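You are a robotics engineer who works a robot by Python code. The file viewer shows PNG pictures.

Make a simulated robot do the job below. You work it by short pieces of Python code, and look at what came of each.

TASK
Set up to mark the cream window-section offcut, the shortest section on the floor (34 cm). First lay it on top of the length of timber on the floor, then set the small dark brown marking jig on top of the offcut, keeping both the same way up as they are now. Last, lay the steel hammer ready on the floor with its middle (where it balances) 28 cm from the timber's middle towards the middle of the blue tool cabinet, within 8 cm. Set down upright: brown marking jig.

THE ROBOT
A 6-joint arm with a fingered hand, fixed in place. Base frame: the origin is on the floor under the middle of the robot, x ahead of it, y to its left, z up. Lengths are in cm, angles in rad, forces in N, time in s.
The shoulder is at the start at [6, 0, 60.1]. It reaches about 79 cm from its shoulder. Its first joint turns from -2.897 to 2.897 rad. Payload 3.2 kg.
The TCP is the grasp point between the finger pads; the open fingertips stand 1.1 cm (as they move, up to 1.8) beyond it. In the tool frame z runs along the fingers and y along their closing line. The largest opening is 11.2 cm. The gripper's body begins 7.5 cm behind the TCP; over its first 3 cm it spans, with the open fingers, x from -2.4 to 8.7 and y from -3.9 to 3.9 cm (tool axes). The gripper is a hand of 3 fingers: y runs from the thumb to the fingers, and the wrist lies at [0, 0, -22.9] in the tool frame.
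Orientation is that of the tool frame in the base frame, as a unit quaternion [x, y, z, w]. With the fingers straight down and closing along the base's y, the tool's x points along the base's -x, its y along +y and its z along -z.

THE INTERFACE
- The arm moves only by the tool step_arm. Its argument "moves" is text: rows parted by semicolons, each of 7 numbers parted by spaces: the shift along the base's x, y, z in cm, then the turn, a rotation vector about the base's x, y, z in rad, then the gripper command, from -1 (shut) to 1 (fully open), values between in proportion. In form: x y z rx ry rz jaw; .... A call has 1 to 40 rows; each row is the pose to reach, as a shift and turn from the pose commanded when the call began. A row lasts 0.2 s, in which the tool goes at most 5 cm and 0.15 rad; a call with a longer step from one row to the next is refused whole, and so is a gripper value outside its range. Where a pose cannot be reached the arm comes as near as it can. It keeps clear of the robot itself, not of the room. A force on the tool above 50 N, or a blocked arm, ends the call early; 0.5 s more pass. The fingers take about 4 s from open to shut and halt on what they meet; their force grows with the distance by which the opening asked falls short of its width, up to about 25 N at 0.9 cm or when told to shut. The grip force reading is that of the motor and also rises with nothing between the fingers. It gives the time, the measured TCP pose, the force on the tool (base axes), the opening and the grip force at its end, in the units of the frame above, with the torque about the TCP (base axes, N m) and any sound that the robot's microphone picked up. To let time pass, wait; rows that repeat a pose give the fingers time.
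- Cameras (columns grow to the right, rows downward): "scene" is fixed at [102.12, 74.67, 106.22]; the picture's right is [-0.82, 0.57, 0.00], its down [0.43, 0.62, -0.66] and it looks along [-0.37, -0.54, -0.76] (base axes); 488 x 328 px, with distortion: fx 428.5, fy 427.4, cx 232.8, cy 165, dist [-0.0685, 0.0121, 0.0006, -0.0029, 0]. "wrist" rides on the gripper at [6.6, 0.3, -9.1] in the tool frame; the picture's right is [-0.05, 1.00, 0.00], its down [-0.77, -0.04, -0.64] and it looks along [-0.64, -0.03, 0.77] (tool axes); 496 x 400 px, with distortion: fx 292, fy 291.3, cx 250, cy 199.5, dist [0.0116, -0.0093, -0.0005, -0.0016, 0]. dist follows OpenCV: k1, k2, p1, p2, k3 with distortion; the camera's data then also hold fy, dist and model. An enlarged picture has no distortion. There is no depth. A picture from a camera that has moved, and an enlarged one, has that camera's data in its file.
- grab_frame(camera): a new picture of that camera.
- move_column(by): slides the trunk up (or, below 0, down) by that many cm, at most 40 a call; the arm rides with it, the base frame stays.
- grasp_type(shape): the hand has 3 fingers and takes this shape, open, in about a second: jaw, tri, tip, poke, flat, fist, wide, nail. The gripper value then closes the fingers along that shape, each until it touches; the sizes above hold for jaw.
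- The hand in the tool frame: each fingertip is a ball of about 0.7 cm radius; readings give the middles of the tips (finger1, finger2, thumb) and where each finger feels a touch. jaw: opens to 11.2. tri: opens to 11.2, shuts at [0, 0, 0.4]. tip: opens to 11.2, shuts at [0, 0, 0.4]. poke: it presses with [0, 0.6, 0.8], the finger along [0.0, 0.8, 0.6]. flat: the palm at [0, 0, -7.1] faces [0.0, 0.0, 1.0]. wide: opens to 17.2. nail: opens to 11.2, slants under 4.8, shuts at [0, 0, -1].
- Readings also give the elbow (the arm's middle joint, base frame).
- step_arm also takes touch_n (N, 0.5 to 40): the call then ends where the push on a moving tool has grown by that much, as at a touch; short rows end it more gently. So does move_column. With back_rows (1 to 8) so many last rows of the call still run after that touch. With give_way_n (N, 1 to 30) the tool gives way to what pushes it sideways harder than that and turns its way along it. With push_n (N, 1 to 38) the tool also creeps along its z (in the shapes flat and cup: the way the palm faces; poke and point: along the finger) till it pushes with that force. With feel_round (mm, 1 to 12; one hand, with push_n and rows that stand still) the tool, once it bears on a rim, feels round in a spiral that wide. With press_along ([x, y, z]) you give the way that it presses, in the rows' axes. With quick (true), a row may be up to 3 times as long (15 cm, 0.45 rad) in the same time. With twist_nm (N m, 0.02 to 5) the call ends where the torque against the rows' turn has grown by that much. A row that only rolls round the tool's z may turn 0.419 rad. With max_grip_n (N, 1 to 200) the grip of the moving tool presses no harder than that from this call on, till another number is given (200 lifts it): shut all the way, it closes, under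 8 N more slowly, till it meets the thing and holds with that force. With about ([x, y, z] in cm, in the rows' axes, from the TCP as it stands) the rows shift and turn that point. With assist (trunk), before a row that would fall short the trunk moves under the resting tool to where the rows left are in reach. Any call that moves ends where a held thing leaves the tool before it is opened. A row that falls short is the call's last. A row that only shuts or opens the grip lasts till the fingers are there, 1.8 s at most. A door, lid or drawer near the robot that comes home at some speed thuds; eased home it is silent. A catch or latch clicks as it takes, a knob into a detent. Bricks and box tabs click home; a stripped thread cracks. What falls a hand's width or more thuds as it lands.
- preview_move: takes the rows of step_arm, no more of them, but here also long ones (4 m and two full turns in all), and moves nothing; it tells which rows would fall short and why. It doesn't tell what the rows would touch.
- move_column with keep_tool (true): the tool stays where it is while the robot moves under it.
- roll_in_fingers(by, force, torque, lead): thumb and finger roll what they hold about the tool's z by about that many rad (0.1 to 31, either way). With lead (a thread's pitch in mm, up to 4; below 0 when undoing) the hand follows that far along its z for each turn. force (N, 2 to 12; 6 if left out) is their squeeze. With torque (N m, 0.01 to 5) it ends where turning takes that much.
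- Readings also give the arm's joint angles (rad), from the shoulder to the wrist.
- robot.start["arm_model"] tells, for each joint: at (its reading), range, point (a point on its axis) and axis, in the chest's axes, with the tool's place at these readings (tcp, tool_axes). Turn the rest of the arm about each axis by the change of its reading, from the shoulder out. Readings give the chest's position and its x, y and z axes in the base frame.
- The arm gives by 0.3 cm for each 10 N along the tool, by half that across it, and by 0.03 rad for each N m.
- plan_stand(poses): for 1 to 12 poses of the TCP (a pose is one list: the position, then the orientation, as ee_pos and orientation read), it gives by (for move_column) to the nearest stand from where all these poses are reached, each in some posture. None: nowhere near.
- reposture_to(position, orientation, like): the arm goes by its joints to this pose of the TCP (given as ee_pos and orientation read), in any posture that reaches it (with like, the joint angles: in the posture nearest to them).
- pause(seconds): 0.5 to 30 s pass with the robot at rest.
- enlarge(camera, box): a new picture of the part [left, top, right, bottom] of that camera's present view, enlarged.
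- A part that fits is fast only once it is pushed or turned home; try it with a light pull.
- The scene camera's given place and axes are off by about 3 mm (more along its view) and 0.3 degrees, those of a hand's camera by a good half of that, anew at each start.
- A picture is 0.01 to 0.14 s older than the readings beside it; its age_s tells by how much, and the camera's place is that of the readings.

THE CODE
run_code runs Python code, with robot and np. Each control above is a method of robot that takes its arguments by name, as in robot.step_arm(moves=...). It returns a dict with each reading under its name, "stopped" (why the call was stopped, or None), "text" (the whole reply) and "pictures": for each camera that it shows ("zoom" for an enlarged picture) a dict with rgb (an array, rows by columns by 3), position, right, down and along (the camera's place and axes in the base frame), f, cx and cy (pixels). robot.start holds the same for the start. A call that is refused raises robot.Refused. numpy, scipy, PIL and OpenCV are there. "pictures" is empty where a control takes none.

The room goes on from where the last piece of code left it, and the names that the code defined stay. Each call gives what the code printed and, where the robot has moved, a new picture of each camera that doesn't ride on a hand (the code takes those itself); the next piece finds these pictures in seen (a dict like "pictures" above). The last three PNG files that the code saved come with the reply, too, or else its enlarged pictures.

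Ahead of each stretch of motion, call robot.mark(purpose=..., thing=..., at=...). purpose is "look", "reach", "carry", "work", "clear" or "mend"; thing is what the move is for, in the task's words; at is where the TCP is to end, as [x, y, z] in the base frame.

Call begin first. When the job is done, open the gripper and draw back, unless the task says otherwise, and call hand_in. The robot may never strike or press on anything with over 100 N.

Request:
begin()

```text
The code runs in /workdir/runs/start0.
time: 0.0
ee_pos: [33.35, -19.12, 26.84]
orientation: [0.0, 1.0, 0.0, 0.0]
contact_force: [0.0, 0.3, -0.2]
ft_torque: [0.01, 0.01, 0.0]
width: 11.23
grasp_force: 0.0
shape: jaw
fingertips: [[1.0, 6.2, 0.5], [-0.94, 6.24, 0.52], [0.05, -6.29, 0.38]]
joint angles: [0.609, 0.935, 0.0, 2.047, -0.045, 0.185, -2.229]
elbow: [27.16, -14.74, 74.63]
trunk travel left (down, up): [-8.4, 50.6]
chest position: [0.01, 0.01, 60.09]
chest axes: [[1.0, 0.0, 0.0], [0.0, 1.0, 0.0], [0.0, 0.0, 1.0]]
at 0 s; pictures: scene
```

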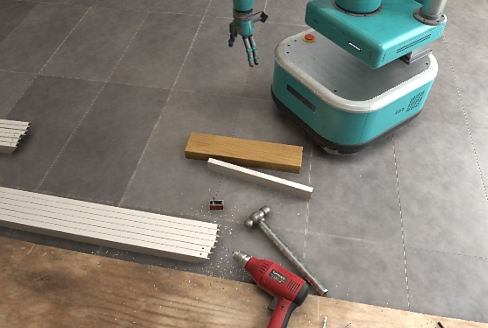

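```python
from PIL import Image
import cv2, json
print({k:v for k,v in robot.start.items() if k not in('pictures','text')})
print(robot.start['text'])
p=robot.start['pictures']['scene']; print({k:v for k,v in p.items() if k!='rgb'})
def save(p,n,s=1):
    im=Image.fromarray(p['rgb'].astype(np.uint8))
    if s!=1: im=im.resize((int(im.width*s),int(im.height*s)),Image.LANCZOS)
    im.save(n)
S0=p
save(p,'s0.png',2.5)
w=robot.grab_frame(camera='wrist'); W0=w['pictures']['wrist']; print({k:v for k,v in W0.items() if k!='rgb'}); save(W0,'w0.png',2)
z=robot.enlarge(camera='scene',box=[170,115,350,310]); Z0=z['pictures']['zoom'];print({k:v for k,v in Z0.items() if k!='rgb'},Z0['rgb'].shape); save(Z0,'z0.png')
```

```text
{'stopped': None, 'time': 0.0, 'ee_pos': [33.35, -19.12, 26.84], 'orientation': [0.0, 1.0, 0.0, 0.0], 'contact_force': [0.0, 0.3, -0.2], 'ft_torque': [0.01, 0.01, 0.0], 'width': 11.23, 'grasp_force': 0.0, 'shape': 'jaw', 'fingertips': [[1.0, 6.2, 0.5], [-0.94, 6.24, 0.52], [0.05, -6.29, 0.38]], 'joint angles': [0.609, 0.935, 0.0, 2.047, -0.045, 0.185, -2.229], 'elbow': [27.16, -14.74, 74.63], 'trunk travel left (down, up)': [-8.4, 50.6], 'chest position': [0.01, 0.01, 60.09], 'chest axes': [[1.0, 0.0, 0.0], [0.0, 1.0, 0.0], [0.0, 0.0, 1.0]], 'arm_model': {'at': [0.60982, 0.93462, 0.0, 2.04675, -0.04468, 0.18431, -2.22826], 'range': [[-2.86234, 2.86234], [-1.46608, 2.05949], [0.0, 0.0], [0.03491, 2.56563], [-2.86234, 2.86234], [-2.86234, 2.86234], [-3.00197, 3.00197]], 'point': [[6.0, 0.0, -15.22], [6.0, 0.0, 0.01], [11.85, -4.09, 5.28], [27.16, -14.78, 14.85], [30.99, -17.46, 7.14], [33.32, -19.08, -10.4], [33.32, -19.09, -17.4]], 'axis': [[0.0, 0.0, -1.0], [0.5727, 0.8197, 0.0], [0.0, 0.0, 0.0], [0.5727, 0.8197, 0.0], [0.1308, -0.0914, -0.9872], [0.5296, 0.6853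, -0.4999], [0.0007, -0.0002, -1.0]], 'slides': [False, False, False, False, False, False, False], 'tcp': [33.33, -19.09, -33.27], 'tool_axes': [[-1.0, 0.0, -0.0007], [0.0, 1.0, -0.0002], [0.0007, -0.0002, -1.0]]}}
time: 0.0
ee_pos: [33.35, -19.12, 26.84]
orientation: [0.0, 1.0, 0.0, 0.0]
contact_force: [0.0, 0.3, -0.2]
ft_torque: [0.01, 0.01, 0.0]
width: 11.23
grasp_force: 0.0
shape: jaw
fingertips: [[1.0, 6.2, 0.5], [-0.94, 6.24, 0.52], [0.05, -6.29, 0.38]]
joint angles: [0.609, 0.935, 0.0, 2.047, -0.045, 0.185, -2.229]
elbow: [27.16, -14.74, 74.63]
trunk travel left (down, up): [-8.4, 50.6]
chest position: [0.01, 0.01, 60.09]
chest axes: [[1.0, 0.0, 0.0], [0.0, 1.0, 0.0], [0.0, 0.0, 1.0]]
{'position': array([102.12,  74.67, 106.22]), 'right': array([-0.8227,  0.5685,  0.    ]), 'down': array([ 0.4294,  0.6214, -0.6553]), 'along': array([-0.3726, -0.5391, -0.7553]), 'f': 428.5, 'cx': 232.8, 'cy': 165.0, 'fy': 427.4, 'dist': array([-0.0685,  0.0121,  0.0006, -0.0029,  0.    ]), 'model': 'radial', 'age_s': 0.046}
{'position': array([ 26.69, -18.83,  35.93]), 'right': array([4.660e-02, 9.989e-01, 3.000e-04]), 'down': array([ 0.7697, -0.0361,  0.6374]), 'along': array([ 0.6367, -0.0295, -0.7705]), 'f': 292.0, 'cx': 250.0, 'cy': 199.5, 'fy': 291.3, 'dist': array([ 0.0116, -0.0093, -0.0005, -0.0016,  0.    ]), 'model': 'radial', 'age_s': 0.017}
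{'position': array([102.12,  74.67, 106.22]), 'right': array([-0.8227,  0.5685,  0.    ]), 'down': array([ 0.4294,  0.6214, -0.6553]), 'along': array([-0.3726, -0.5391, -0.7553]), 'f': 708.7, 'cx': 197.6, 'cy': 83.5, 'age_s': 0.046} (327, 488, 3)
at 0 s; pictures: s0.png, w0.png, z0.png
```

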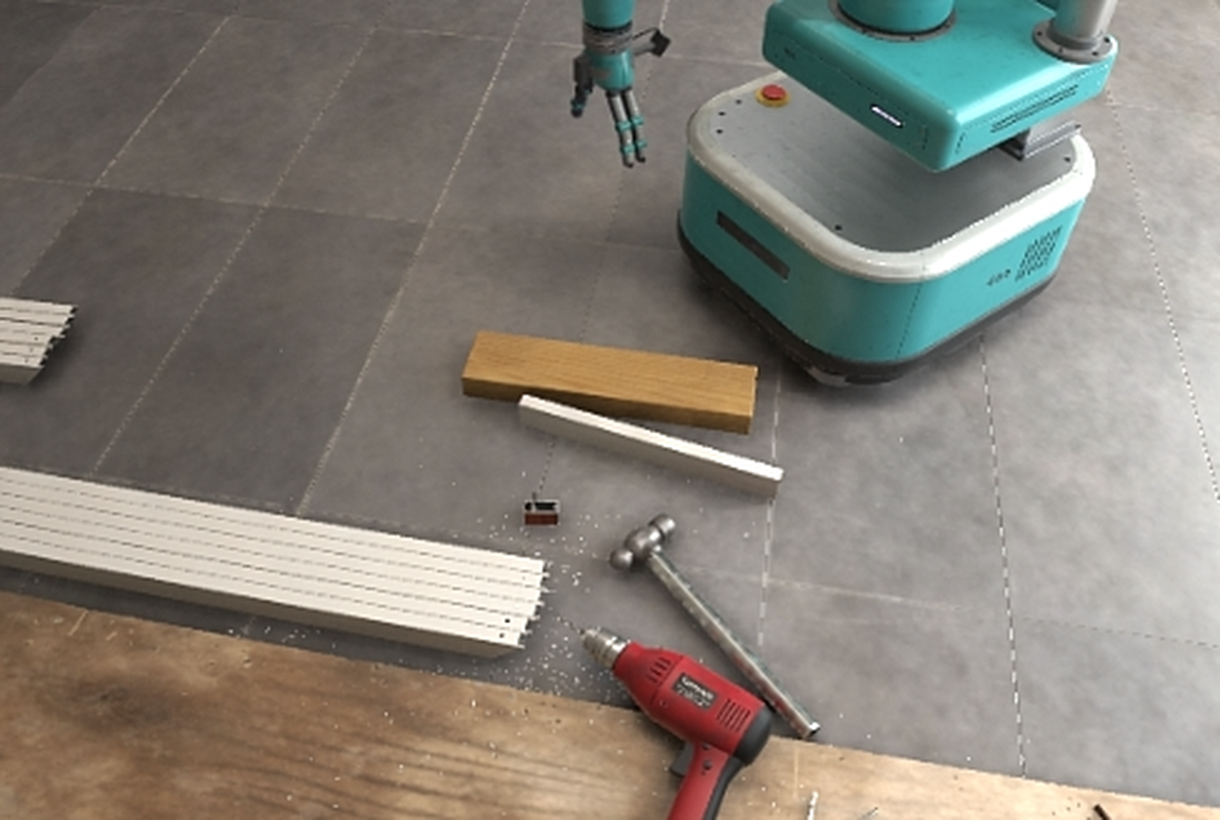

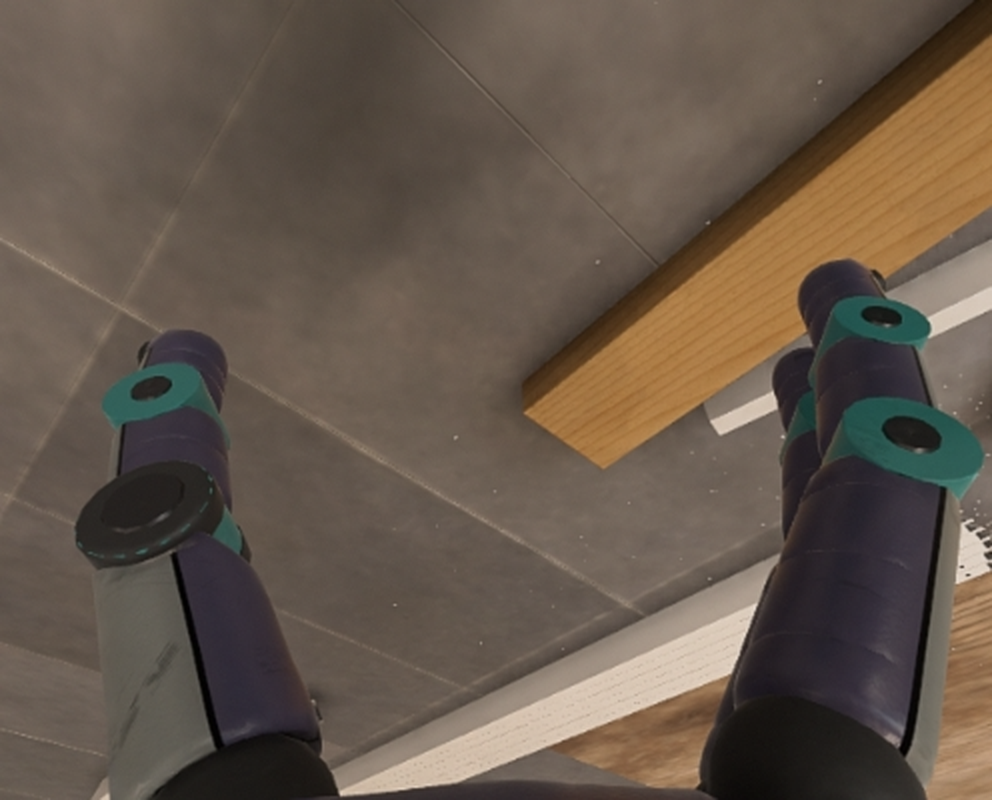

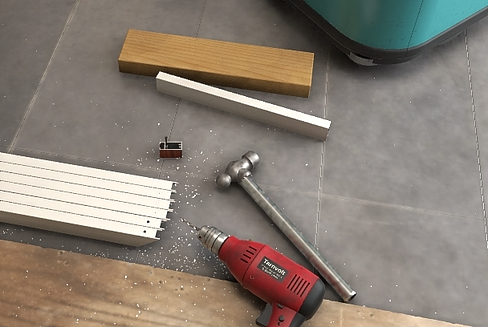

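```python
def zoom(cam,box,n,s=2):
    z=robot.enlarge(camera=cam,box=box)['pictures']['zoom']; save(z,n,s); print(n,z['f'],z['cx'],z['cy'],z['rgb'].shape); return z
Z1=zoom('scene',[178,122,259,176],'z1.png')
Z2=zoom('scene',[240,138,336,202],'z2.png')
Z3=zoom('scene',[196,188,238,216],'z3.png')
```

```text
z1.png 2576.8 329.8 260.1 (327, 488, 3)
z2.png 2162.2 -36.5 138.4 (327, 488, 3)
z3.png 4975.8 427.7 -267.2 (327, 488, 3)
at 0 s; pictures: z1.png, z2.png, z3.png
```

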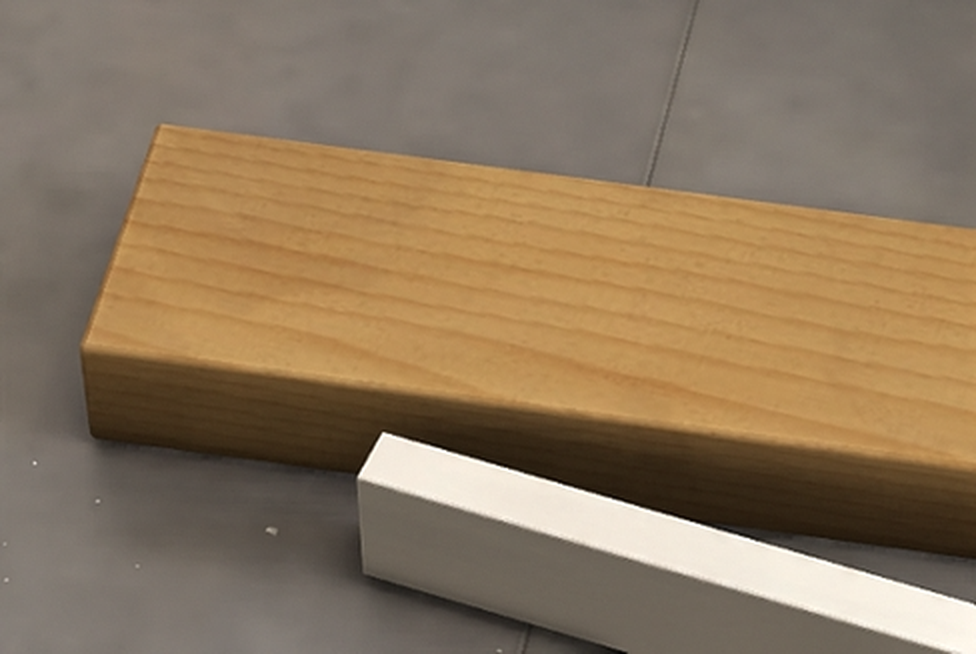

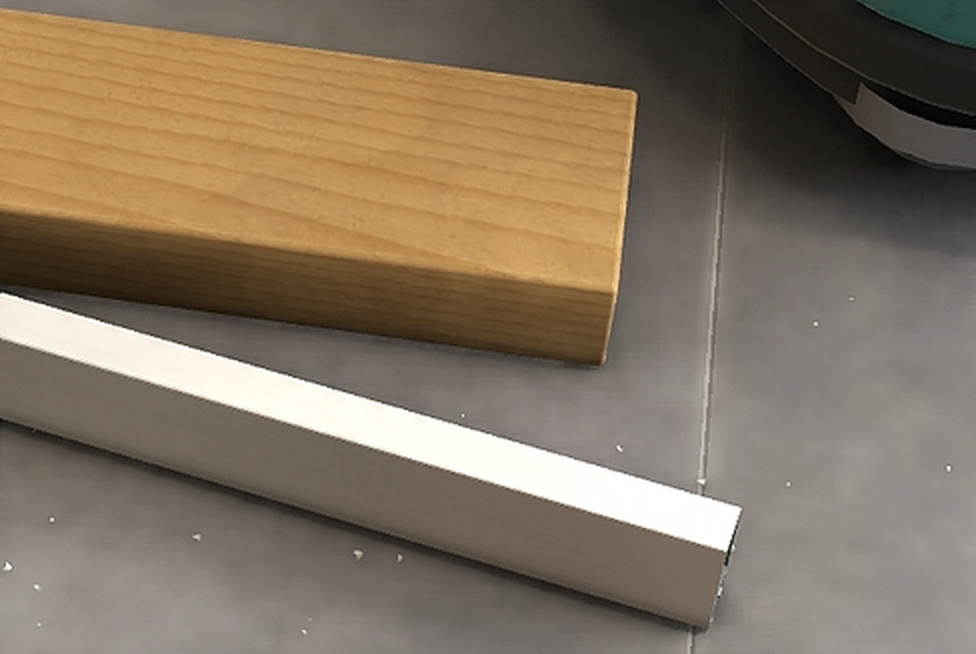

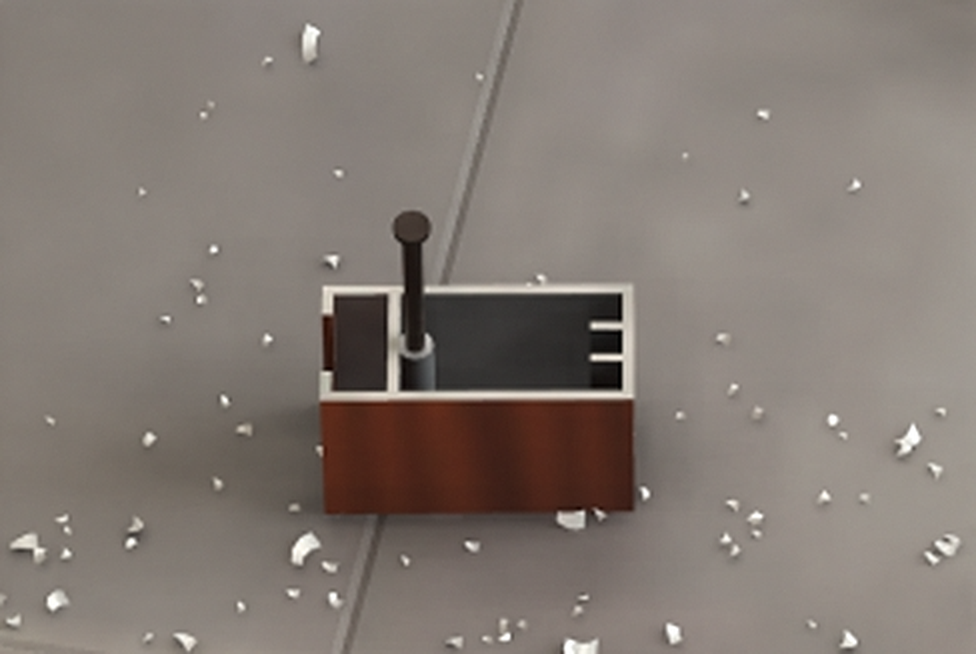

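```python
def ray(p,u,v,s=1):
    u=(u+0.5)/s-0.5; v=(v+0.5)/s-0.5
    if 'dist' in p:
        K=np.array([[p['f'],0,p['cx']],[0,p['fy'],p['cy']],[0,0,1]])
        x,y=cv2.undistortPoints(np.array([[[u,v]]],float),K,np.array(p['dist']))[0,0]
    else: x=(u-p['cx'])/p['f']; y=(v-p['cy'])/p['f']
    d=np.array(p['along'])+x*np.array(p['right'])+y*np.array(p['down'])
    return np.array(p['position'],float),d/np.linalg.norm(d)
def onz(p,u,v,z=0,s=1):
    o,d=ray(p,u,v,s); return o+d*(z-o[2])/d[2]
def proj(p,P,s=1):
    q=np.array(P,float)-p['position']; x=q@p['right']/(q@p['along']); y=q@p['down']/(q@p['along'])
    if 'dist' in p:
        k1,k2,p1,p2,k3=p['dist']; r2=x*x+y*y; c=1+k1*r2+k2*r2*r2
        x,y=x*c+2*p1*x*y+p2*(r2+2*x*x), y*c+p1*(r2+2*y*y)+2*p2*x*y
    u=p['f']*x+p['cx']; v=p.get('fy',p['f'])*y+p['cy']
    return np.array([(u+.5)*s-.5,(v+.5)*s-.5])
def height(p,bot,top,s=2,z0=0):
    B=onz(p,*bot,z0,s); o,d=ray(p,*top,s)
    t=((B-o)[:2]@d[:2])/(d[:2]@d[:2]); T=o+t*d; return B,T
def tri(*rs):
    A=np.zeros((3,3));b=np.zeros(3)
    for o,d in rs:
        M=np.eye(3)-np.outer(d,d);A+=M;b+=M@o
    P=np.linalg.solve(A,b); return P,[round(float(np.linalg.norm(np.cross(P-o,d))),2) for o,d in rs]
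np.set_printoptions(precision=2,suppress=True)
print('timber',height(Z1,(92,437),(82,346)),height(Z2,(604,365),(616,291)))
print('offcut',height(Z1,(363,572),(358,477)),height(Z2,(708,629),(724,551)))
print('jig',height(Z3,(325,514),(320,401)),height(Z3,(634,511),(634,399)))
for z in (4,4.5):
  print(z,[onz(Z1,*q,z,2) for q in [(82,346),(160,124)]],[onz(Z2,*q,z,2) for q in [(616,291),(638,92)]])
  print(z,[onz(Z1,*q,z,2) for q in [(358,477),(383,432)]],[onz(Z2,*q,z,2) for q in [(724,551),(741,508)]])
print(tri(ray(Z1,82,346,2),ray(W0,604,469,2)),tri(ray(Z1,160,124,2),ray(W0,523,412,2)),tri(ray(Z1,358,477,2),ray(W0,721,435,2)))
Z4=zoom('scene',[236,198,336,300],'z4.png')
Z5=zoom('scene',[236,198,290,238],'z5.png')
Z6=zoom('scene',[285,255,345,305],'z6.png')
```

```text
timber (array([ 60.91, -12.61,   0.  ]), array([ 60.88, -12.59,   3.69])) (array([34.04, 14.2 ,  0.  ]), array([34.08, 14.16,  3.61]))
offcut (array([57.38, -4.2 , -0.  ]), array([57.35, -4.19,  3.88])) (array([38.26, 23.97,  0.  ]), array([38.29, 23.93,  3.88]))
jig (array([65.59,  9.72,  0.  ]), array([65.56,  9.74,  2.5 ])) (array([62.27, 11.96,  0.  ]), array([62.24, 11.98,  2.48]))
4 [array([ 61.  , -12.33,   4.  ]), array([ 54.87, -18.45,   4.  ])] [array([34.34, 14.39,  4.  ]), array([28.16,  8.28,  4.  ])]
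4 [array([57.4 , -4.09,  4.  ]), array([55.99, -5.07,  4.  ])] [array([38.36, 23.99,  4.  ]), array([36.87, 23.06,  4.  ])]
4.5 [array([ 61.2, -11.9,   4.5]), array([ 55.1 , -17.99,   4.5 ])] [array([34.67, 14.69,  4.5 ]), array([28.52,  8.6 ,  4.5 ])]
4.5 [array([57.62, -3.71,  4.5 ]), array([56.22, -4.68,  4.5 ])] [array([38.68, 24.23,  4.5 ]), array([37.19, 23.31,  4.5 ])]
(array([ 60.89, -12.3 ,   3.84]), [0.15, 0.15]) (array([ 54.69, -18.57,   3.71]), [0.13, 0.13]) (array([57.36, -3.88,  4.09]), [0.16, 0.16])
z4.png 1351.4 73.9 -104.4 (327, 488, 3)
z5.png 3469.6 -1.7 -267.8 (327, 488, 3)
z6.png 2723.7 -285.0 -576.2 (327, 488, 3)
at 0 s; pictures: z4.png, z5.png, z6.png
```

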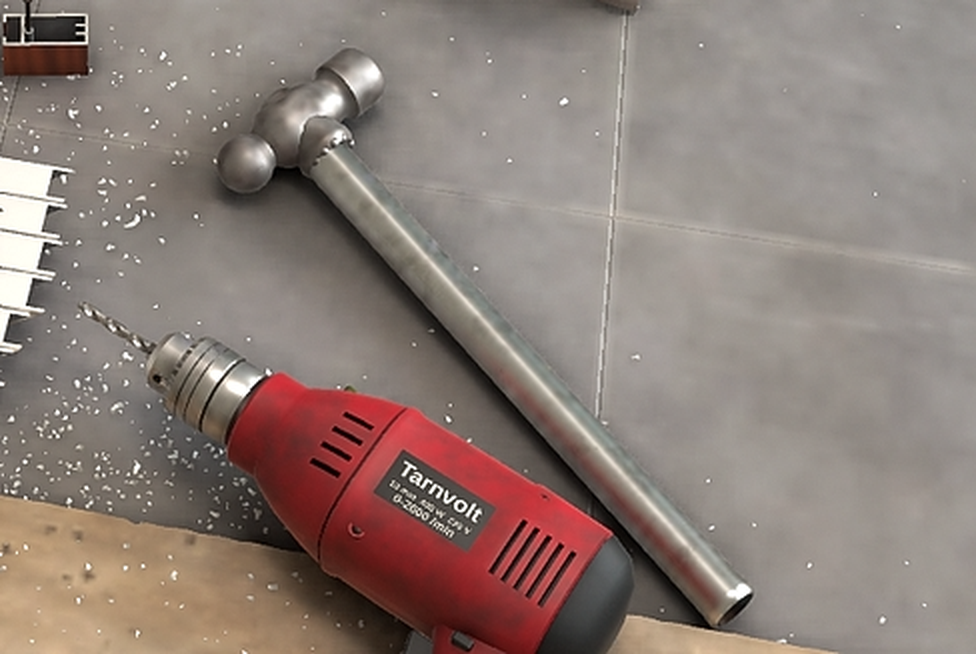

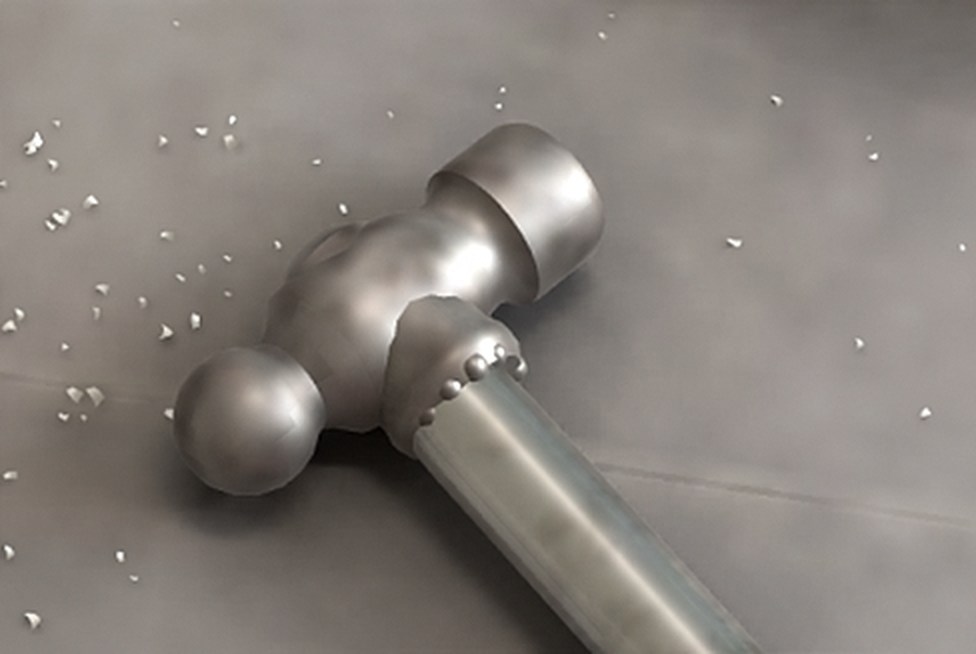

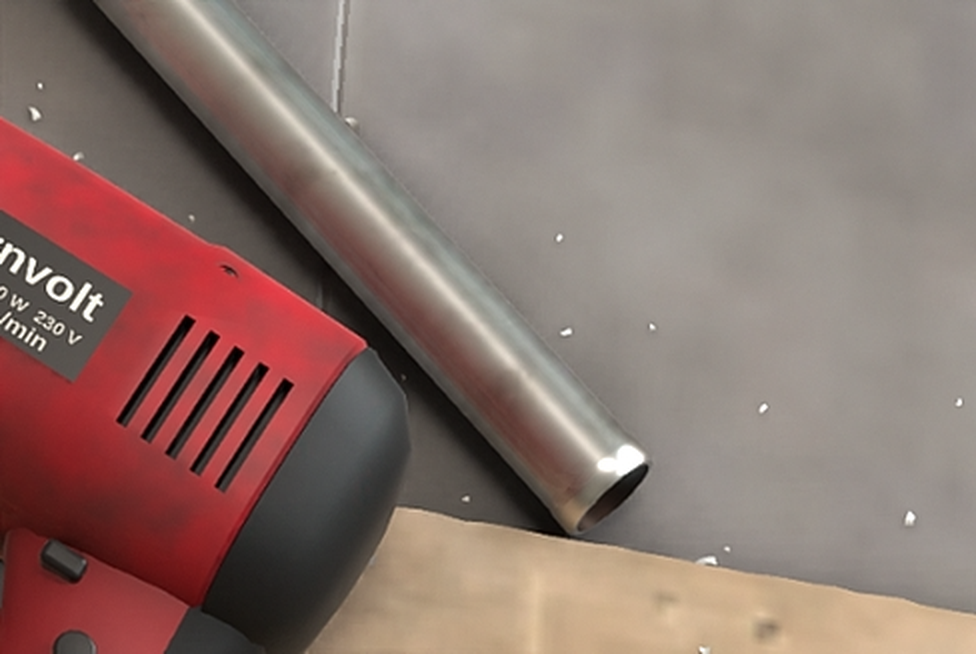

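```python
for q in [(0,0),(244,0),(487,0),(487,327),(0,327)]: print(q,onz(S0,*q))
for q in [(0,0),(495,0),(495,399),(0,399)]: print(q,onz(W0,*q))
a=zoom('scene',[0,0,200,134],'a.png')
b=zoom('scene',[338,0,488,100],'b.png')
c=zoom('wrist',[0,280,150,400],'c.png')
print('hammer',onz(Z5,248,419,1.8,2),onz(Z5,520,210,1.8,2),onz(Z5,375,315,1.8,2),onz(Z5,470,400,1.7,2),onz(Z6,613,497,1.2,2))
print('jig',[onz(Z3,*q,2.5,2) for q in [(320,401),(634,399),(634,284),(323,286)]])
```

```text
(0, 0) [  83.89 -161.76    0.  ]
(244, 0) [-17.46 -88.31   0.  ]
(487, 0) [-125.25  -19.69    0.  ]
(487, 327) [27.49 80.54  0.  ]
(0, 327) [128.59  10.12   0.  ]
(0, 0) [ 28.85 -44.31   0.  ]
(495, 0) [31.11  6.07  0.  ]
(495, 399) [157.03  66.4    0.  ]
(0, 399) [ 147.16 -115.92    0.  ]
a.png 1009.6 563.6 400.7 (327, 488, 3)
b.png 1308.3 -324.1 526.6 (327, 488, 3)
c.png 957.3 818.5 -263.7 (394, 496, 3)
hammer [59.72 21.17  1.8 ] [52.99 20.35  1.8 ] [56.53 20.68  1.8 ] [56.18 23.05  1.7 ] [55.73 49.61  1.2 ]
jig [array([65.56,  9.74,  2.5 ]), array([62.24, 12.  ,  2.5 ]), array([61.23, 10.49,  2.5 ]), array([64.55,  8.24,  2.5 ])]
at 0 s; pictures: a.png, b.png, c.png
```

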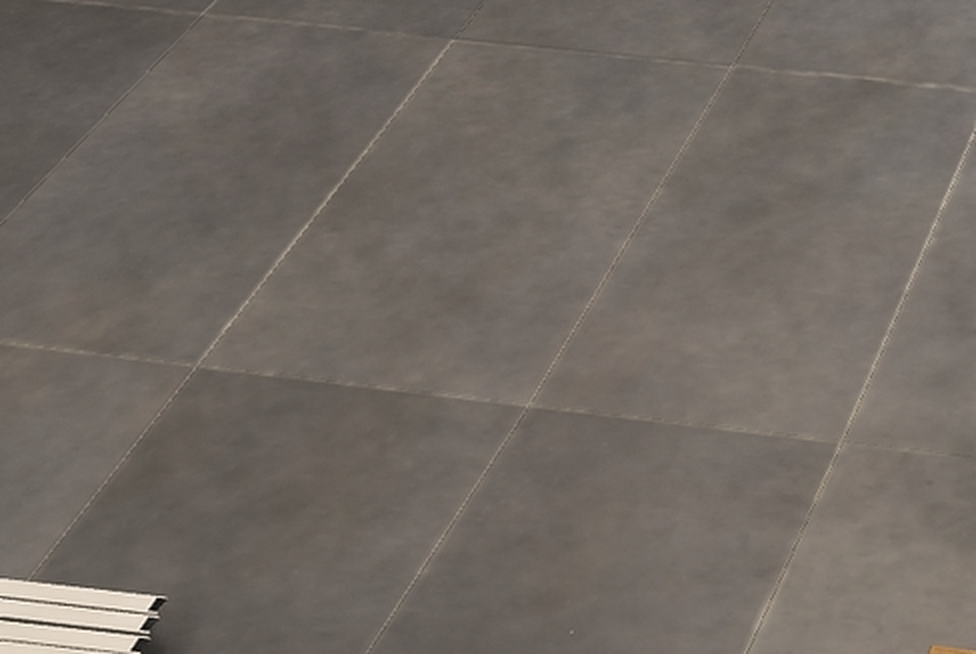

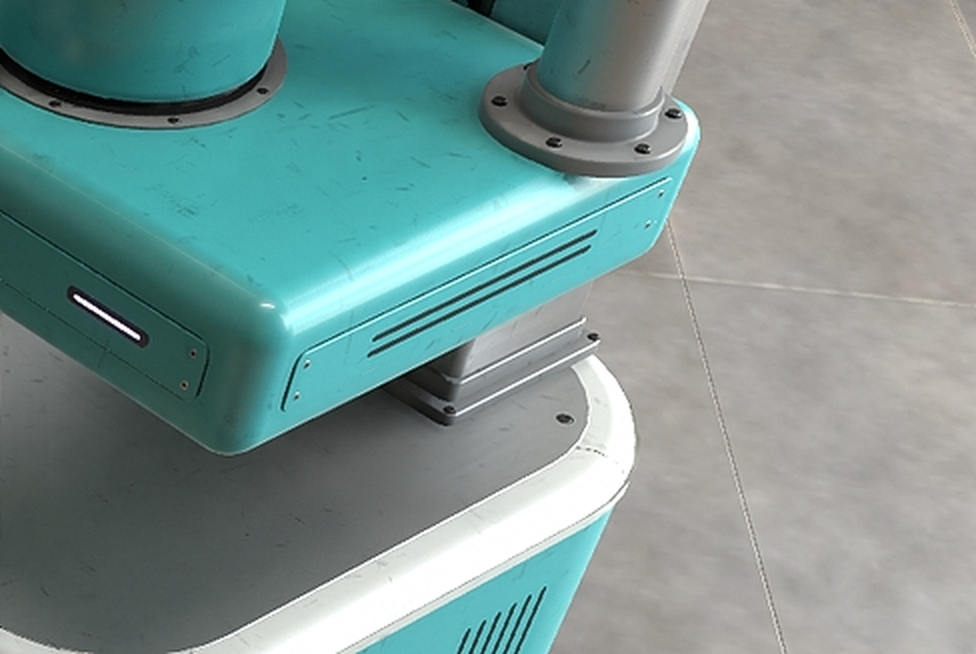

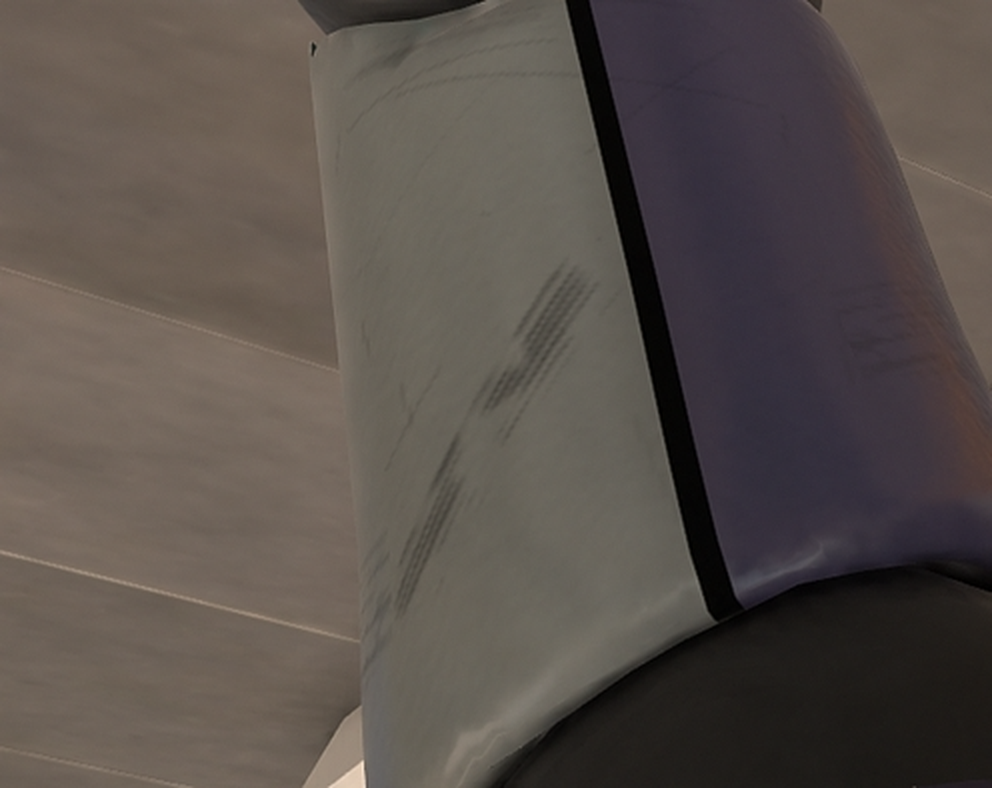

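```python
from scipy.spatial.transform import Rotation as Rot, Slerp
from scipy.optimize import least_squares
AM=robot.start['arm_model']; at=np.array(AM['at']); rng=np.array(AM['range'])
def fk(q,h=60.09):
    R=np.eye(3);t=np.zeros(3)
    for i in range(7):
        a=np.array(AM['axis'][i]); 
        if np.linalg.norm(a)<.5: continue
        p=np.array(AM['point'][i]); Ri=Rot.from_rotvec(a/np.linalg.norm(a)*(q[i]-at[i])).as_matrix()
        t=t+R@(p-Ri@p); R=R@Ri
    return R@np.array(AM['tcp'])+t+[0,0,h], R@np.array(AM['tool_axes']).T
idx=[0,1,3,4,5,6]
def ik(P,R,q0,h,lim=True):
    def f(x):
        q=np.zeros(7);q[idx]=x;p,r=fk(q,h); return np.r_[p-P,20*Rot.from_matrix(r@R.T).as_rotvec()]
    lo=rng[idx,0].copy();hi=rng[idx,1].copy(); lo[2]=0.245
    if not lim: lo[3:]=-10;hi[3:]=10
    s=least_squares(f,np.clip(np.array(q0)[idx],lo+1e-4,hi-1e-4),bounds=(lo,hi)); q=np.zeros(7);q[idx]=s.x; return q,np.linalg.norm(s.fun)
R0=Rot.from_quat([0,1,0,0]).as_matrix()
def ori(yaw,pitch=0,roll=0):
    # deg; pitch>0: fingers lean the way the camera looks (tool -x); roll>0 fingers lean to tool +y
    return Rot.from_euler('z',yaw,degrees=True).as_matrix()@Rot.from_euler('x',roll,degrees=True).as_matrix()@Rot.from_euler('y',-pitch,degrees=True).as_matrix()@R0
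def quat(R): return [float(x) for x in Rot.from_matrix(R).as_quat()]
def allik(P,R,h):
    out=[]
    for j5 in(-2.5,-1,1,2.5):
      for j6 in(-.8,.8):
        for j7 in (-2,2):
          q,e=ik(np.array(P,float),R,[-.2,1.6,0,.8,j5,j6,j7],h)
          if e<.05 and not any(np.abs(q-o).max()<.05 for o in out): out.append(q)
    return out
H=51.7
tests={'off -56':([47.1,9.4,2.3],ori(-56)),'off 124':([47.1,9.4,2.3],ori(124)),
'pl -45':([44.4,-2.2,6],ori(-45)),'pl 135':([44.4,-2.2,6],ori(135)),
'jig up':([63.1,10.2,1.8],ori(152,-40,-8)),'jig up2':([63.1,10.2,1.8],ori(164,-40,0)),'jig up3':([63.1,10.2,1.8],ori(146,-30,-15)),
'jig dn':([63.1,10.2,1.8],ori(-34,25,17)),'jig dn2':([63.1,10.2,1.8],ori(-24,28,11)),
'jig long':([63.1,10.,1.8],ori(56,25,-18)),
'jpl':([44.4,-2.2,9.4],ori(135,-40)),'jpl dn':([44.4,-2.2,9.4],ori(-45,28)),
'ham -90':([56,27,1.7],ori(-90,-15,22)),'ham 90':([56,27,1.7],ori(90,15,-22))}
for k,(P,R) in tests.items():
    W=np.array(P)-22.87*R[:,2]
    print(k,R[:,2],round(np.linalg.norm(W-[6,0,H]),2),allik(P,R,H), robot.plan_stand(poses=[list(P)+quat(R)])['text'])
```

```text
off -56 [ 0.  0. -1.] 49.81 [array([-0.22,  1.57,  0.  ,  1.2 , -0.11,  0.43, -0.48])] by: None
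off 124 [ 0.  0. -1.] 49.81 [array([-0.22,  1.57,  0.  ,  1.2 , -0.11,  0.43,  2.67])] by: None
pl -45 [ 0.  0. -1.] 44.73 [array([ 0.06,  1.39,  0.  ,  1.54, -0.06,  0.24, -0.9 ])] by: 0.0
pl 135 [ 0.  0. -1.] 44.73 [array([ 0.06,  1.39,  0.  ,  1.54, -0.06,  0.24,  2.24])] by: 0.0
jig up [ 0.62 -0.21 -0.76] 55.95 [array([-0.33,  2.01,  0.  ,  0.4 , -1.38,  0.5 , -2.87]), array([-0.33,  2.01,  0.  ,  0.4 ,  2.02, -0.5 ,  0.53])] by: None
jig up2 [ 0.62 -0.18 -0.77] 55.66 [array([-0.32,  1.96,  0.  ,  0.5 , -1.48,  0.44, -2.99]), array([-0.32,  1.96,  0.  ,  0.5 ,  1.89, -0.44,  0.37])] by: None
jig up3 [ 0.54 -0.09 -0.84] 55.7 [array([-0.27,  1.93,  0.  ,  0.49,  2.33, -0.35,  0.26])] by: None
jig dn [ 0.5  -0.02 -0.87] 55.72 [array([-0.23,  1.92,  0.  ,  0.48, -0.58,  0.31, -0.31]), array([-0.23,  1.92,  0.  ,  0.48,  2.72, -0.31,  2.99])] by: None
jig dn2 [ 0.5  -0.04 -0.87] 55.83 [array([-0.24,  1.93,  0.  ,  0.44, -0.62,  0.35, -0.48]), array([-0.24,  1.93,  0.  ,  0.44,  2.7 , -0.35,  2.84])] by: None
jig long [ 0.47  0.19 -0.86] 55.62 [array([-0.12,  1.91,  0.  ,  0.51, -2.49, -0.29,  0.19])] by: None
jpl [ 0.45 -0.45 -0.77] 38.28 [array([-0.28,  1.4 ,  0.  ,  1.89, -2.45,  0.91, -1.62]), array([-0.29,  1.4 ,  0.  ,  1.89,  1.17, -0.91,  2.  ])] by: 0.0
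jpl dn [ 0.33 -0.33 -0.88] 38.3 [array([-0.17,  1.32,  0.  ,  1.89, -2.43,  0.61,  1.51]), array([-0.17,  1.32,  0.  ,  1.89,  1.03, -0.61, -1.32])] by: 0.0
ham -90 [ 0.36  0.26 -0.9 ] 55.29 [array([-0.47,  1.86,  0.  ,  0.59, -2.79, -0.29, -2.91]), array([-0.47,  1.86,  0.  ,  0.59,  0.21,  0.29,  0.09])] by: None
ham 90 [ 0.36  0.26 -0.9 ] 55.29 [array([-0.47,  1.86,  0.  ,  0.59, -2.79, -0.29,  0.23])] by: None
at 0 s; pictures: scene
```

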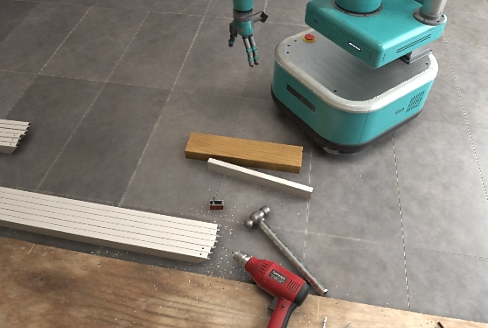

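```python
CP=np.array(robot.start['ee_pos'],float); CR=R0.copy(); CG=1.0
def row(P,R,g): 
    return ' '.join('%.4f'%x for x in np.r_[np.array(P)-CP,Rot.from_matrix(R@CR.T).as_rotvec(),g])
for k,(P,R) in tests.items():
    try: print(k,robot.preview_move(moves=row(P,R,0))['text'],'\n')
    except robot.Refused as e: print(k,e)
for P in ([47.1,9.4,3],[47.1,9.4,4],[47.1,9.4,6],[40,0,2],[40,0,1],[50,0,8],[52,0,8],[54,0,8],[56,0,8]):
    print(P,robot.plan_stand(poses=[list(P)+quat(ori(-56))])['text'])
```

```text
off -56 every row is in reach
fingertips at the last pose, as now bent (base frame): [[51.7, 13.7, 1.8], [52.8, 12.1, 1.8], [41.9, 5.9, 1.9]] 

off 124 would fall short: row 1 (row 1: joint 6 at its end (1 is at the shoulder); short by 9.8 cm and 0.541 rad; another posture of the arm reaches the last pose; with assist the robot looks for a place from which the rows are in reach)
fingertips at the last pose, as now bent (base frame): [[42.5, 5.1, 1.8], [41.4, 6.8, 1.8], [52.3, 13.0, 1.9]] 

pl -45 every row is in reach
fingertips at the last pose, as now bent (base frame): [[48.1, 2.9, 5.5], [49.5, 1.5, 5.5], [39.9, -6.6, 5.6]] 

pl 135 would fall short: row 1 (row 1: joint 6 at its end (1 is at the shoulder); short by 10.3 cm and 0.838 rad; another posture of the arm reaches the last pose; with assist the robot looks for a place from which the rows are in reach)
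fingertips at the last pose, as now bent (base frame): [[40.7, -7.3, 5.5], [39.3, -5.8, 5.5], [48.8, 2.3, 5.6]] 

jig up would fall short: row 1 (row 1: joint 2 at its end (1 is at the shoulder); short by 7.2 cm and 0.401 rad; no clear posture reaches the last pose from here; with assist the robot looks for a place from which the rows are in reach)
fingertips at the last pose, as now bent (base frame): [[61.1, 4.3, 1.2], [59.9, 5.1, -0.1], [66.3, 15.7, 2.4]] 

jig up2 would fall short: row 1 (row 1: joint 2 at its end (1 is at the shoulder); short by 7.0 cm and 0.401 rad; no clear posture reaches the last pose from here; with assist the robot looks for a place from which the rows are in reach)
fingertips at the last pose, as now bent (base frame): [[62.4, 4.0, 2.0], [60.9, 4.4, 0.8], [65.1, 16.2, 1.5]] 

jig up3 would fall short: row 1 (row 1: joint 2 at its end (1 is at the shoulder); short by 6.2 cm and 0.314 rad; no clear posture reaches the last pose from here; with assist the robot looks for a place from which the rows are in reach)
fingertips at the last pose, as now bent (base frame): [[60.6, 4.6, 0.2], [59.4, 5.8, -0.7], [66.7, 15.2, 3.1]] 

jig dn would fall short: row 1 (row 1: joint 6 at its end (1 is at the shoulder); short by 37.7 cm and 0.663 rad; no clear posture reaches the last pose from here; with assist the robot looks for a place from which the rows are in reach)
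fingertips at the last pose, as now bent (base frame): [[66.0, 15.7, 2.8], [67.3, 14.5, 3.6], [59.9, 5.2, -0.4]] 

jig dn2 would fall short: row 1 (row 1: joint 6 at its end (1 is at the shoulder); short by 38.9 cm and 0.559 rad; no clear posture reaches the last pose from here; with assist the robot looks for a place from which the rows are in reach)
fingertips at the last pose, as now bent (base frame): [[65.0, 16.2, 2.1], [66.6, 15.3, 3.0], [60.8, 4.6, 0.2]] 

jig long would fall short: row 1 (row 1: joint 6 at its end (1 is at the shoulder); short by 40.1 cm and 0.96 rad; no clear posture reaches the last pose from here; with assist the robot looks for a place from which the rows are in reach)
fingertips at the last pose, as now bent (base frame): [[58.0, 12.6, -1.0], [58.8, 14.3, -0.2], [68.2, 6.8, 3.4]] 

jpl every row is in reach
fingertips at the last pose, as now bent (base frame): [[40.8, -7.3, 9.6], [39.7, -6.2, 8.4], [49.0, 2.1, 9.1]] 

jpl dn every row is in reach
fingertips at the last pose, as now bent (base frame): [[48.3, 2.7, 8.5], [49.6, 1.4, 9.4], [40.1, -6.8, 9.0]] 

ham -90 would fall short: row 1 (row 1: joint 2 at its end (1 is at the shoulder); short by 5.9 cm and 0.175 rad; no clear posture reaches the last pose from here; with assist the robot looks for a place from which the rows are in reach)
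fingertips at the last pose, as now bent (base frame): [[61.8, 28.1, 3.8], [62.0, 26.2, 3.3], [50.3, 27.1, -1.0]] 

ham 90 would fall short: row 1 (row 1: joint 6 at its end (1 is at the shoulder); short by 50.1 cm and 1.466 rad; no clear posture reaches the last pose from here; with assist the robot looks for a place from which the rows are in reach)
fingertips at the last pose, as now bent (base frame): [[50.5, 26.2, -1.3], [50.3, 28.1, -0.8], [62.0, 27.1, 3.7]] 

[47.1, 9.4, 3] by: None
[47.1, 9.4, 4] by: None
[47.1, 9.4, 6] by: 0.0
[40, 0, 2] by: 0.0
[40, 0, 1] by: 0.0
[50, 0, 8] by: 0.0
[52, 0, 8] by: None
[54, 0, 8] by: None
[56, 0, 8] by: None
at 0 s; pictures: scene
```

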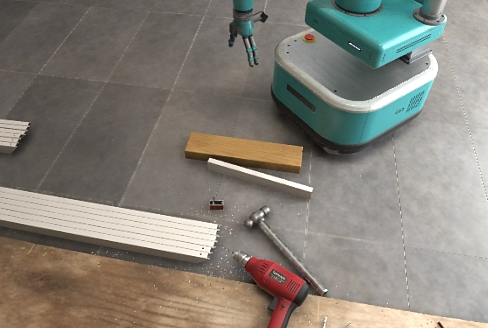

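```python
from scipy.special import comb
LAST=robot.start
def show(r):
    global LAST; LAST=r; print(r['text'])
def plan(ctrl,R1,g1=None,v=3.5,w=0.11,nmin=3,rs=(0,1),gs=(0,1)):
    """Bezier path from the commanded pose through control points, eased timing"""
    C=np.array([CP]+[list(c) for c in ctrl],float); m=len(C)-1
    if g1 is None: g1=CG
    rv=Rot.from_matrix(R1@CR.T).as_rotvec()
    for n in range(nmin,41):
        t=np.arange(n+1)/n; s=0.25*t+0.75*(3*t**2-2*t**3)
        Ps=sum(comb(m,k)*((1-s)**(m-k)*s**k)[:,None]*C[k] for k in range(m+1))
        a=np.clip((s-rs[0])/(rs[1]-rs[0]),0,1); b=np.clip((t-gs[0])/(gs[1]-gs[0]),0,1)
        if np.linalg.norm(np.diff(Ps,axis=0),axis=1).max()<=v and np.diff(a).max()*np.linalg.norm(rv)<=w: break
    return [(Ps[i],Rot.from_rotvec(rv*a[i]).as_matrix()@CR,CG+(g1-CG)*b[i]) for i in range(1,n+1)]
def rows(L): return '; '.join(row(*x) for x in L)
def prev(L): print(len(L),'rows:',robot.preview_move(moves=rows(L))['text'])
def run(L,**kw):
    global CP,CR,CG
    r=robot.step_arm(moves=rows(L),**kw); show(r)
    if r['stopped']:
        CP=np.array(r['ee_pos'],float); CR=Rot.from_quat(r['orientation']).as_matrix(); CG=L[-1][2]
    else: CP,CR,CG=np.array(L[-1][0],float),L[-1][1],L[-1][2]
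    return r
oc=np.array([onz(Z1,358,477,3.9,2),onz(Z1,383,432,3.9,2),onz(Z2,741,508,3.9,2),onz(Z2,724,551,3.9,2)])
tc=np.array([onz(Z1,82,346,3.7,2),onz(Z1,160,124,3.7,2),onz(Z2,638,92,3.7,2),onz(Z2,616,291,3.7,2)])
OC=oc.mean(0); d=(oc[0]+oc[1]-oc[2]-oc[3])/2; oyaw=np.degrees(np.arctan2(d[1],d[0])); print(OC,oyaw,np.linalg.norm(d))
TC=tc.mean(0); d=(tc[0]+tc[1]-tc[2]-tc[3])/2; tyaw=np.degrees(np.arctan2(d[1],d[0])); print(TC,tyaw,np.linalg.norm(d))
L=plan([[OC[0]-1,OC[1]-2,25],[OC[0],OC[1],18.4]],ori(oyaw),-0.1); prev(L)
robot.mark(purpose='reach',thing='cream window-section offcut',at=[float(OC[0]),float(OC[1]),2.6])
run(L)
r=robot.move_column(by=-8.4); show(r)
W1=robot.grab_frame(camera='wrist')['pictures']['wrist']; save(W1,'w1.png',2)
```

```text
[47.1   9.41  3.9 ] -55.82774485024926 33.99923583233801
[44.42 -2.25  3.7 ] -45.03959672249127 37.87934785146312
16 rows: every row is in reach
fingertips at the last pose, as now bent (base frame): [[51.6, 13.8, 17.9], [52.8, 12.1, 17.9], [41.9, 5.9, 18.0]]
time: 3.7
ee_pos: [46.96, 9.61, 18.26]
orientation: [0.467, 0.884, -0.001, 0.002]
contact_force: [-0.5, 0.8, 0.6]
ft_torque: [-0.03, -0.03, -0.03]
width: 4.95
grasp_force: 0.0
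shape: jaw
fingertips: [[1.03, 3.06, 0.37], [-0.99, 3.06, 0.42], [-0.02, -3.23, 0.34]]
joint angles: [-0.229, 1.316, 0.0, 1.452, -0.113, 0.433, -0.476]
elbow: [34.64, 6.67, 64.33]
joints allow a turn about the tool's z of: [3.491, -2.443]
trunk travel left (down, up): [-8.4, 50.6]
chest position: [0.01, 0.01, 60.09]
chest axes: [[1.0, 0.0, 0.0], [0.0, 1.0, -0.0001], [0.0, 0.0001, 1.0]]
time: 5.3
ee_pos: [47.0, 9.48, 10.05]
orientation: [0.466, 0.885, 0.0, 0.0]
contact_force: [0.2, -0.3, -0.5]
ft_torque: [-0.01, 0.02, 0.0]
width: 5.02
grasp_force: 0.0
shape: jaw
fingertips: [[0.97, 3.2, 0.37], [-1.04, 3.15, 0.4], [0.04, -3.27, 0.34]]
joint angles: [-0.229, 1.319, 0.0, 1.45, -0.112, 0.429, -0.478]
elbow: [34.83, 6.6, 55.78]
trunk travel left (down, up): [0.0, 59.0]
chest position: [0.04, 0.08, 51.88]
chest axes: [[1.0, 0.0, 0.0], [0.0, 1.0, -0.0001], [0.0, 0.0001, 1.0]]
at 5 s; pictures: scene, w1.png
```

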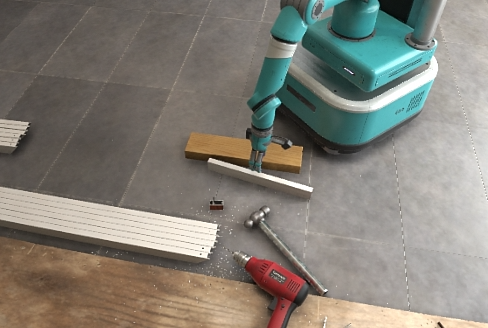

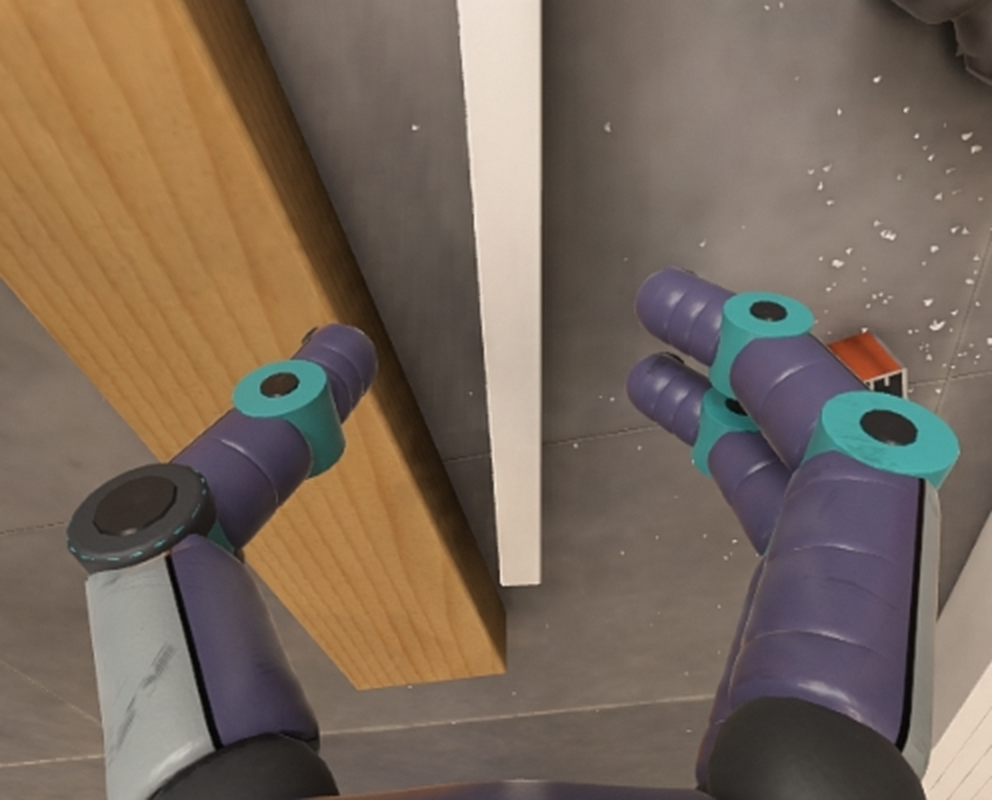

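```python
CP=CP+[0,0,-8.4]
print(CP)
n=ori(oyaw)[:,1]; l=-ori(oyaw)[:,0]
for q in [(457,2),(541,2),(480,300),(541,300),(501,585),(540,583)]:
    P=onz(W1,*q,3.9,2); print(P,(P-OC)@n,(P-OC)@l)
print(tri(ray(W1,540,583,2),ray(Z1,358,477,2)),tri(ray(W1,501,585,2),ray(Z1,383,432,2)),tri(ray(W1,540,583,2),ray(W0,721,435,2)))
print(tri(ray(W1,505,673,2),ray(Z1,82,346,2)),tri(ray(W1,357,689,2),ray(Z1,160,124,2)),tri(ray(W1,505,673,2),ray(W0,604,469,2)),tri(ray(W1,357,689,2),ray(W0,523,412,2)))
for k in ['jig dn','jig dn2','ham -90']:
    P,R=tests[k]; print(k,robot.preview_move(moves=row(np.array(P)+[-4,0,8],R,0)+'; '+row(P,R,0))['text'])
```

```text
[47.1   9.41 10.  ]
[43.66 13.54  3.9 ] -0.5258196454271771 -5.353186608158341
[45.19 14.49  3.9 ] 1.2706784594180174 -5.275594427478942
[47.73  7.53  3.9 ] -0.5310333893054371 1.9053903042004046
[49.26  8.47  3.9 ] 1.2593946747719984 1.985087767625449
[55.99 -4.69  3.9 ] -0.5644975250897263 16.657210206428516
[57.41 -3.63  3.9 ] 1.2052796762026388 16.580432882206985
(array([57.47, -3.92,  3.91]), [0.2, 0.2]) (array([56.04, -4.95,  3.89]), [0.16, 0.16]) (array([57.44, -3.68,  3.86]), [0.01, 0.01])
(array([ 60.95, -12.47,   3.64]), [0.14, 0.14]) (array([ 54.74, -18.76,   3.52]), [0.11, 0.11]) (array([ 60.88, -12.18,   3.68]), [0.02, 0.02]) (array([ 54.72, -18.48,   3.55]), [0.01, 0.01])
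jig dn every row is in reach
fingertips at the last pose, as now bent (base frame): [[64.3, 13.5, 1.9], [65.6, 12.2, 2.7], [61.4, 7.7, 0.5]]
jig dn2 every row is in reach
fingertips at the last pose, as now bent (base frame): [[63.8, 13.6, 1.5], [65.3, 12.7, 2.4], [61.9, 7.4, 0.8]]
ham -90 every row is in reach
fingertips at the last pose, as now bent (base frame): [[59.0, 28.2, 2.7], [59.2, 26.3, 2.2], [53.0, 27.2, 0.1]]
at 5 s; pictures: scene
```

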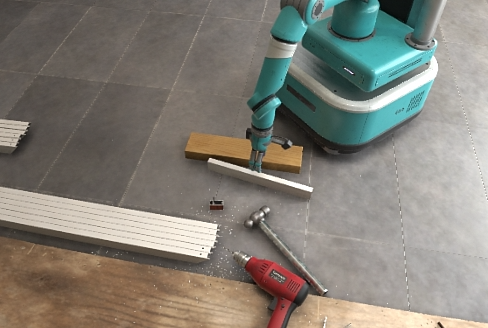

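```python
DS=np.array([0.08,0.48,0])
G=OC+DS; G[2]=2.7
robot.mark(purpose='reach',thing='cream window-section offcut',at=[float(x) for x in G])
L=plan([[G[0],G[1],7],G],ori(oyaw),-0.42,v=2,nmin=5)
L+= [(G,ori(oyaw),-1.0)]
run(L,max_grip_n=15)
W2=robot.grab_frame(camera='wrist')['pictures']['wrist']; save(W2,'w2.png',2)
z=zoom('scene',[178,118,328,218],'z.png')
```

```text
time: 8.3
ee_pos: [47.19, 9.94, 2.56]
orientation: [0.466, 0.885, -0.001, 0.0]
contact_force: [0.3, -0.6, -0.8]
ft_torque: [-0.02, 0.03, -0.02]
width: 1.62
grasp_force: 15.4
shape: jaw
fingertips: [[0.93, 1.14, 0.43], [-0.92, 1.16, 0.32], [-0.01, -1.57, 0.27]]
touch: [[0.98, 0.59, 0.33], [-1.03, 0.65, 0.34], [0.0, -1.17, 0.26]]
joint angles: [-0.237, 1.574, 0.0, 1.187, -0.115, 0.442, -0.471]
elbow: [34.72, 6.83, 48.54]
joints allow a turn about the tool's z of: [3.491, -2.443]
trunk travel left (down, up): [0.0, 59.0]
chest position: [0.04, 0.08, 51.88]
chest axes: [[1.0, 0.0, 0.0], [0.0, 1.0, -0.0001], [0.0, 0.0001, 1.0]]
z.png 1387.7 177.5 153.8 (327, 488, 3)
at 8 s; pictures: scene, w2.png, z.png
```

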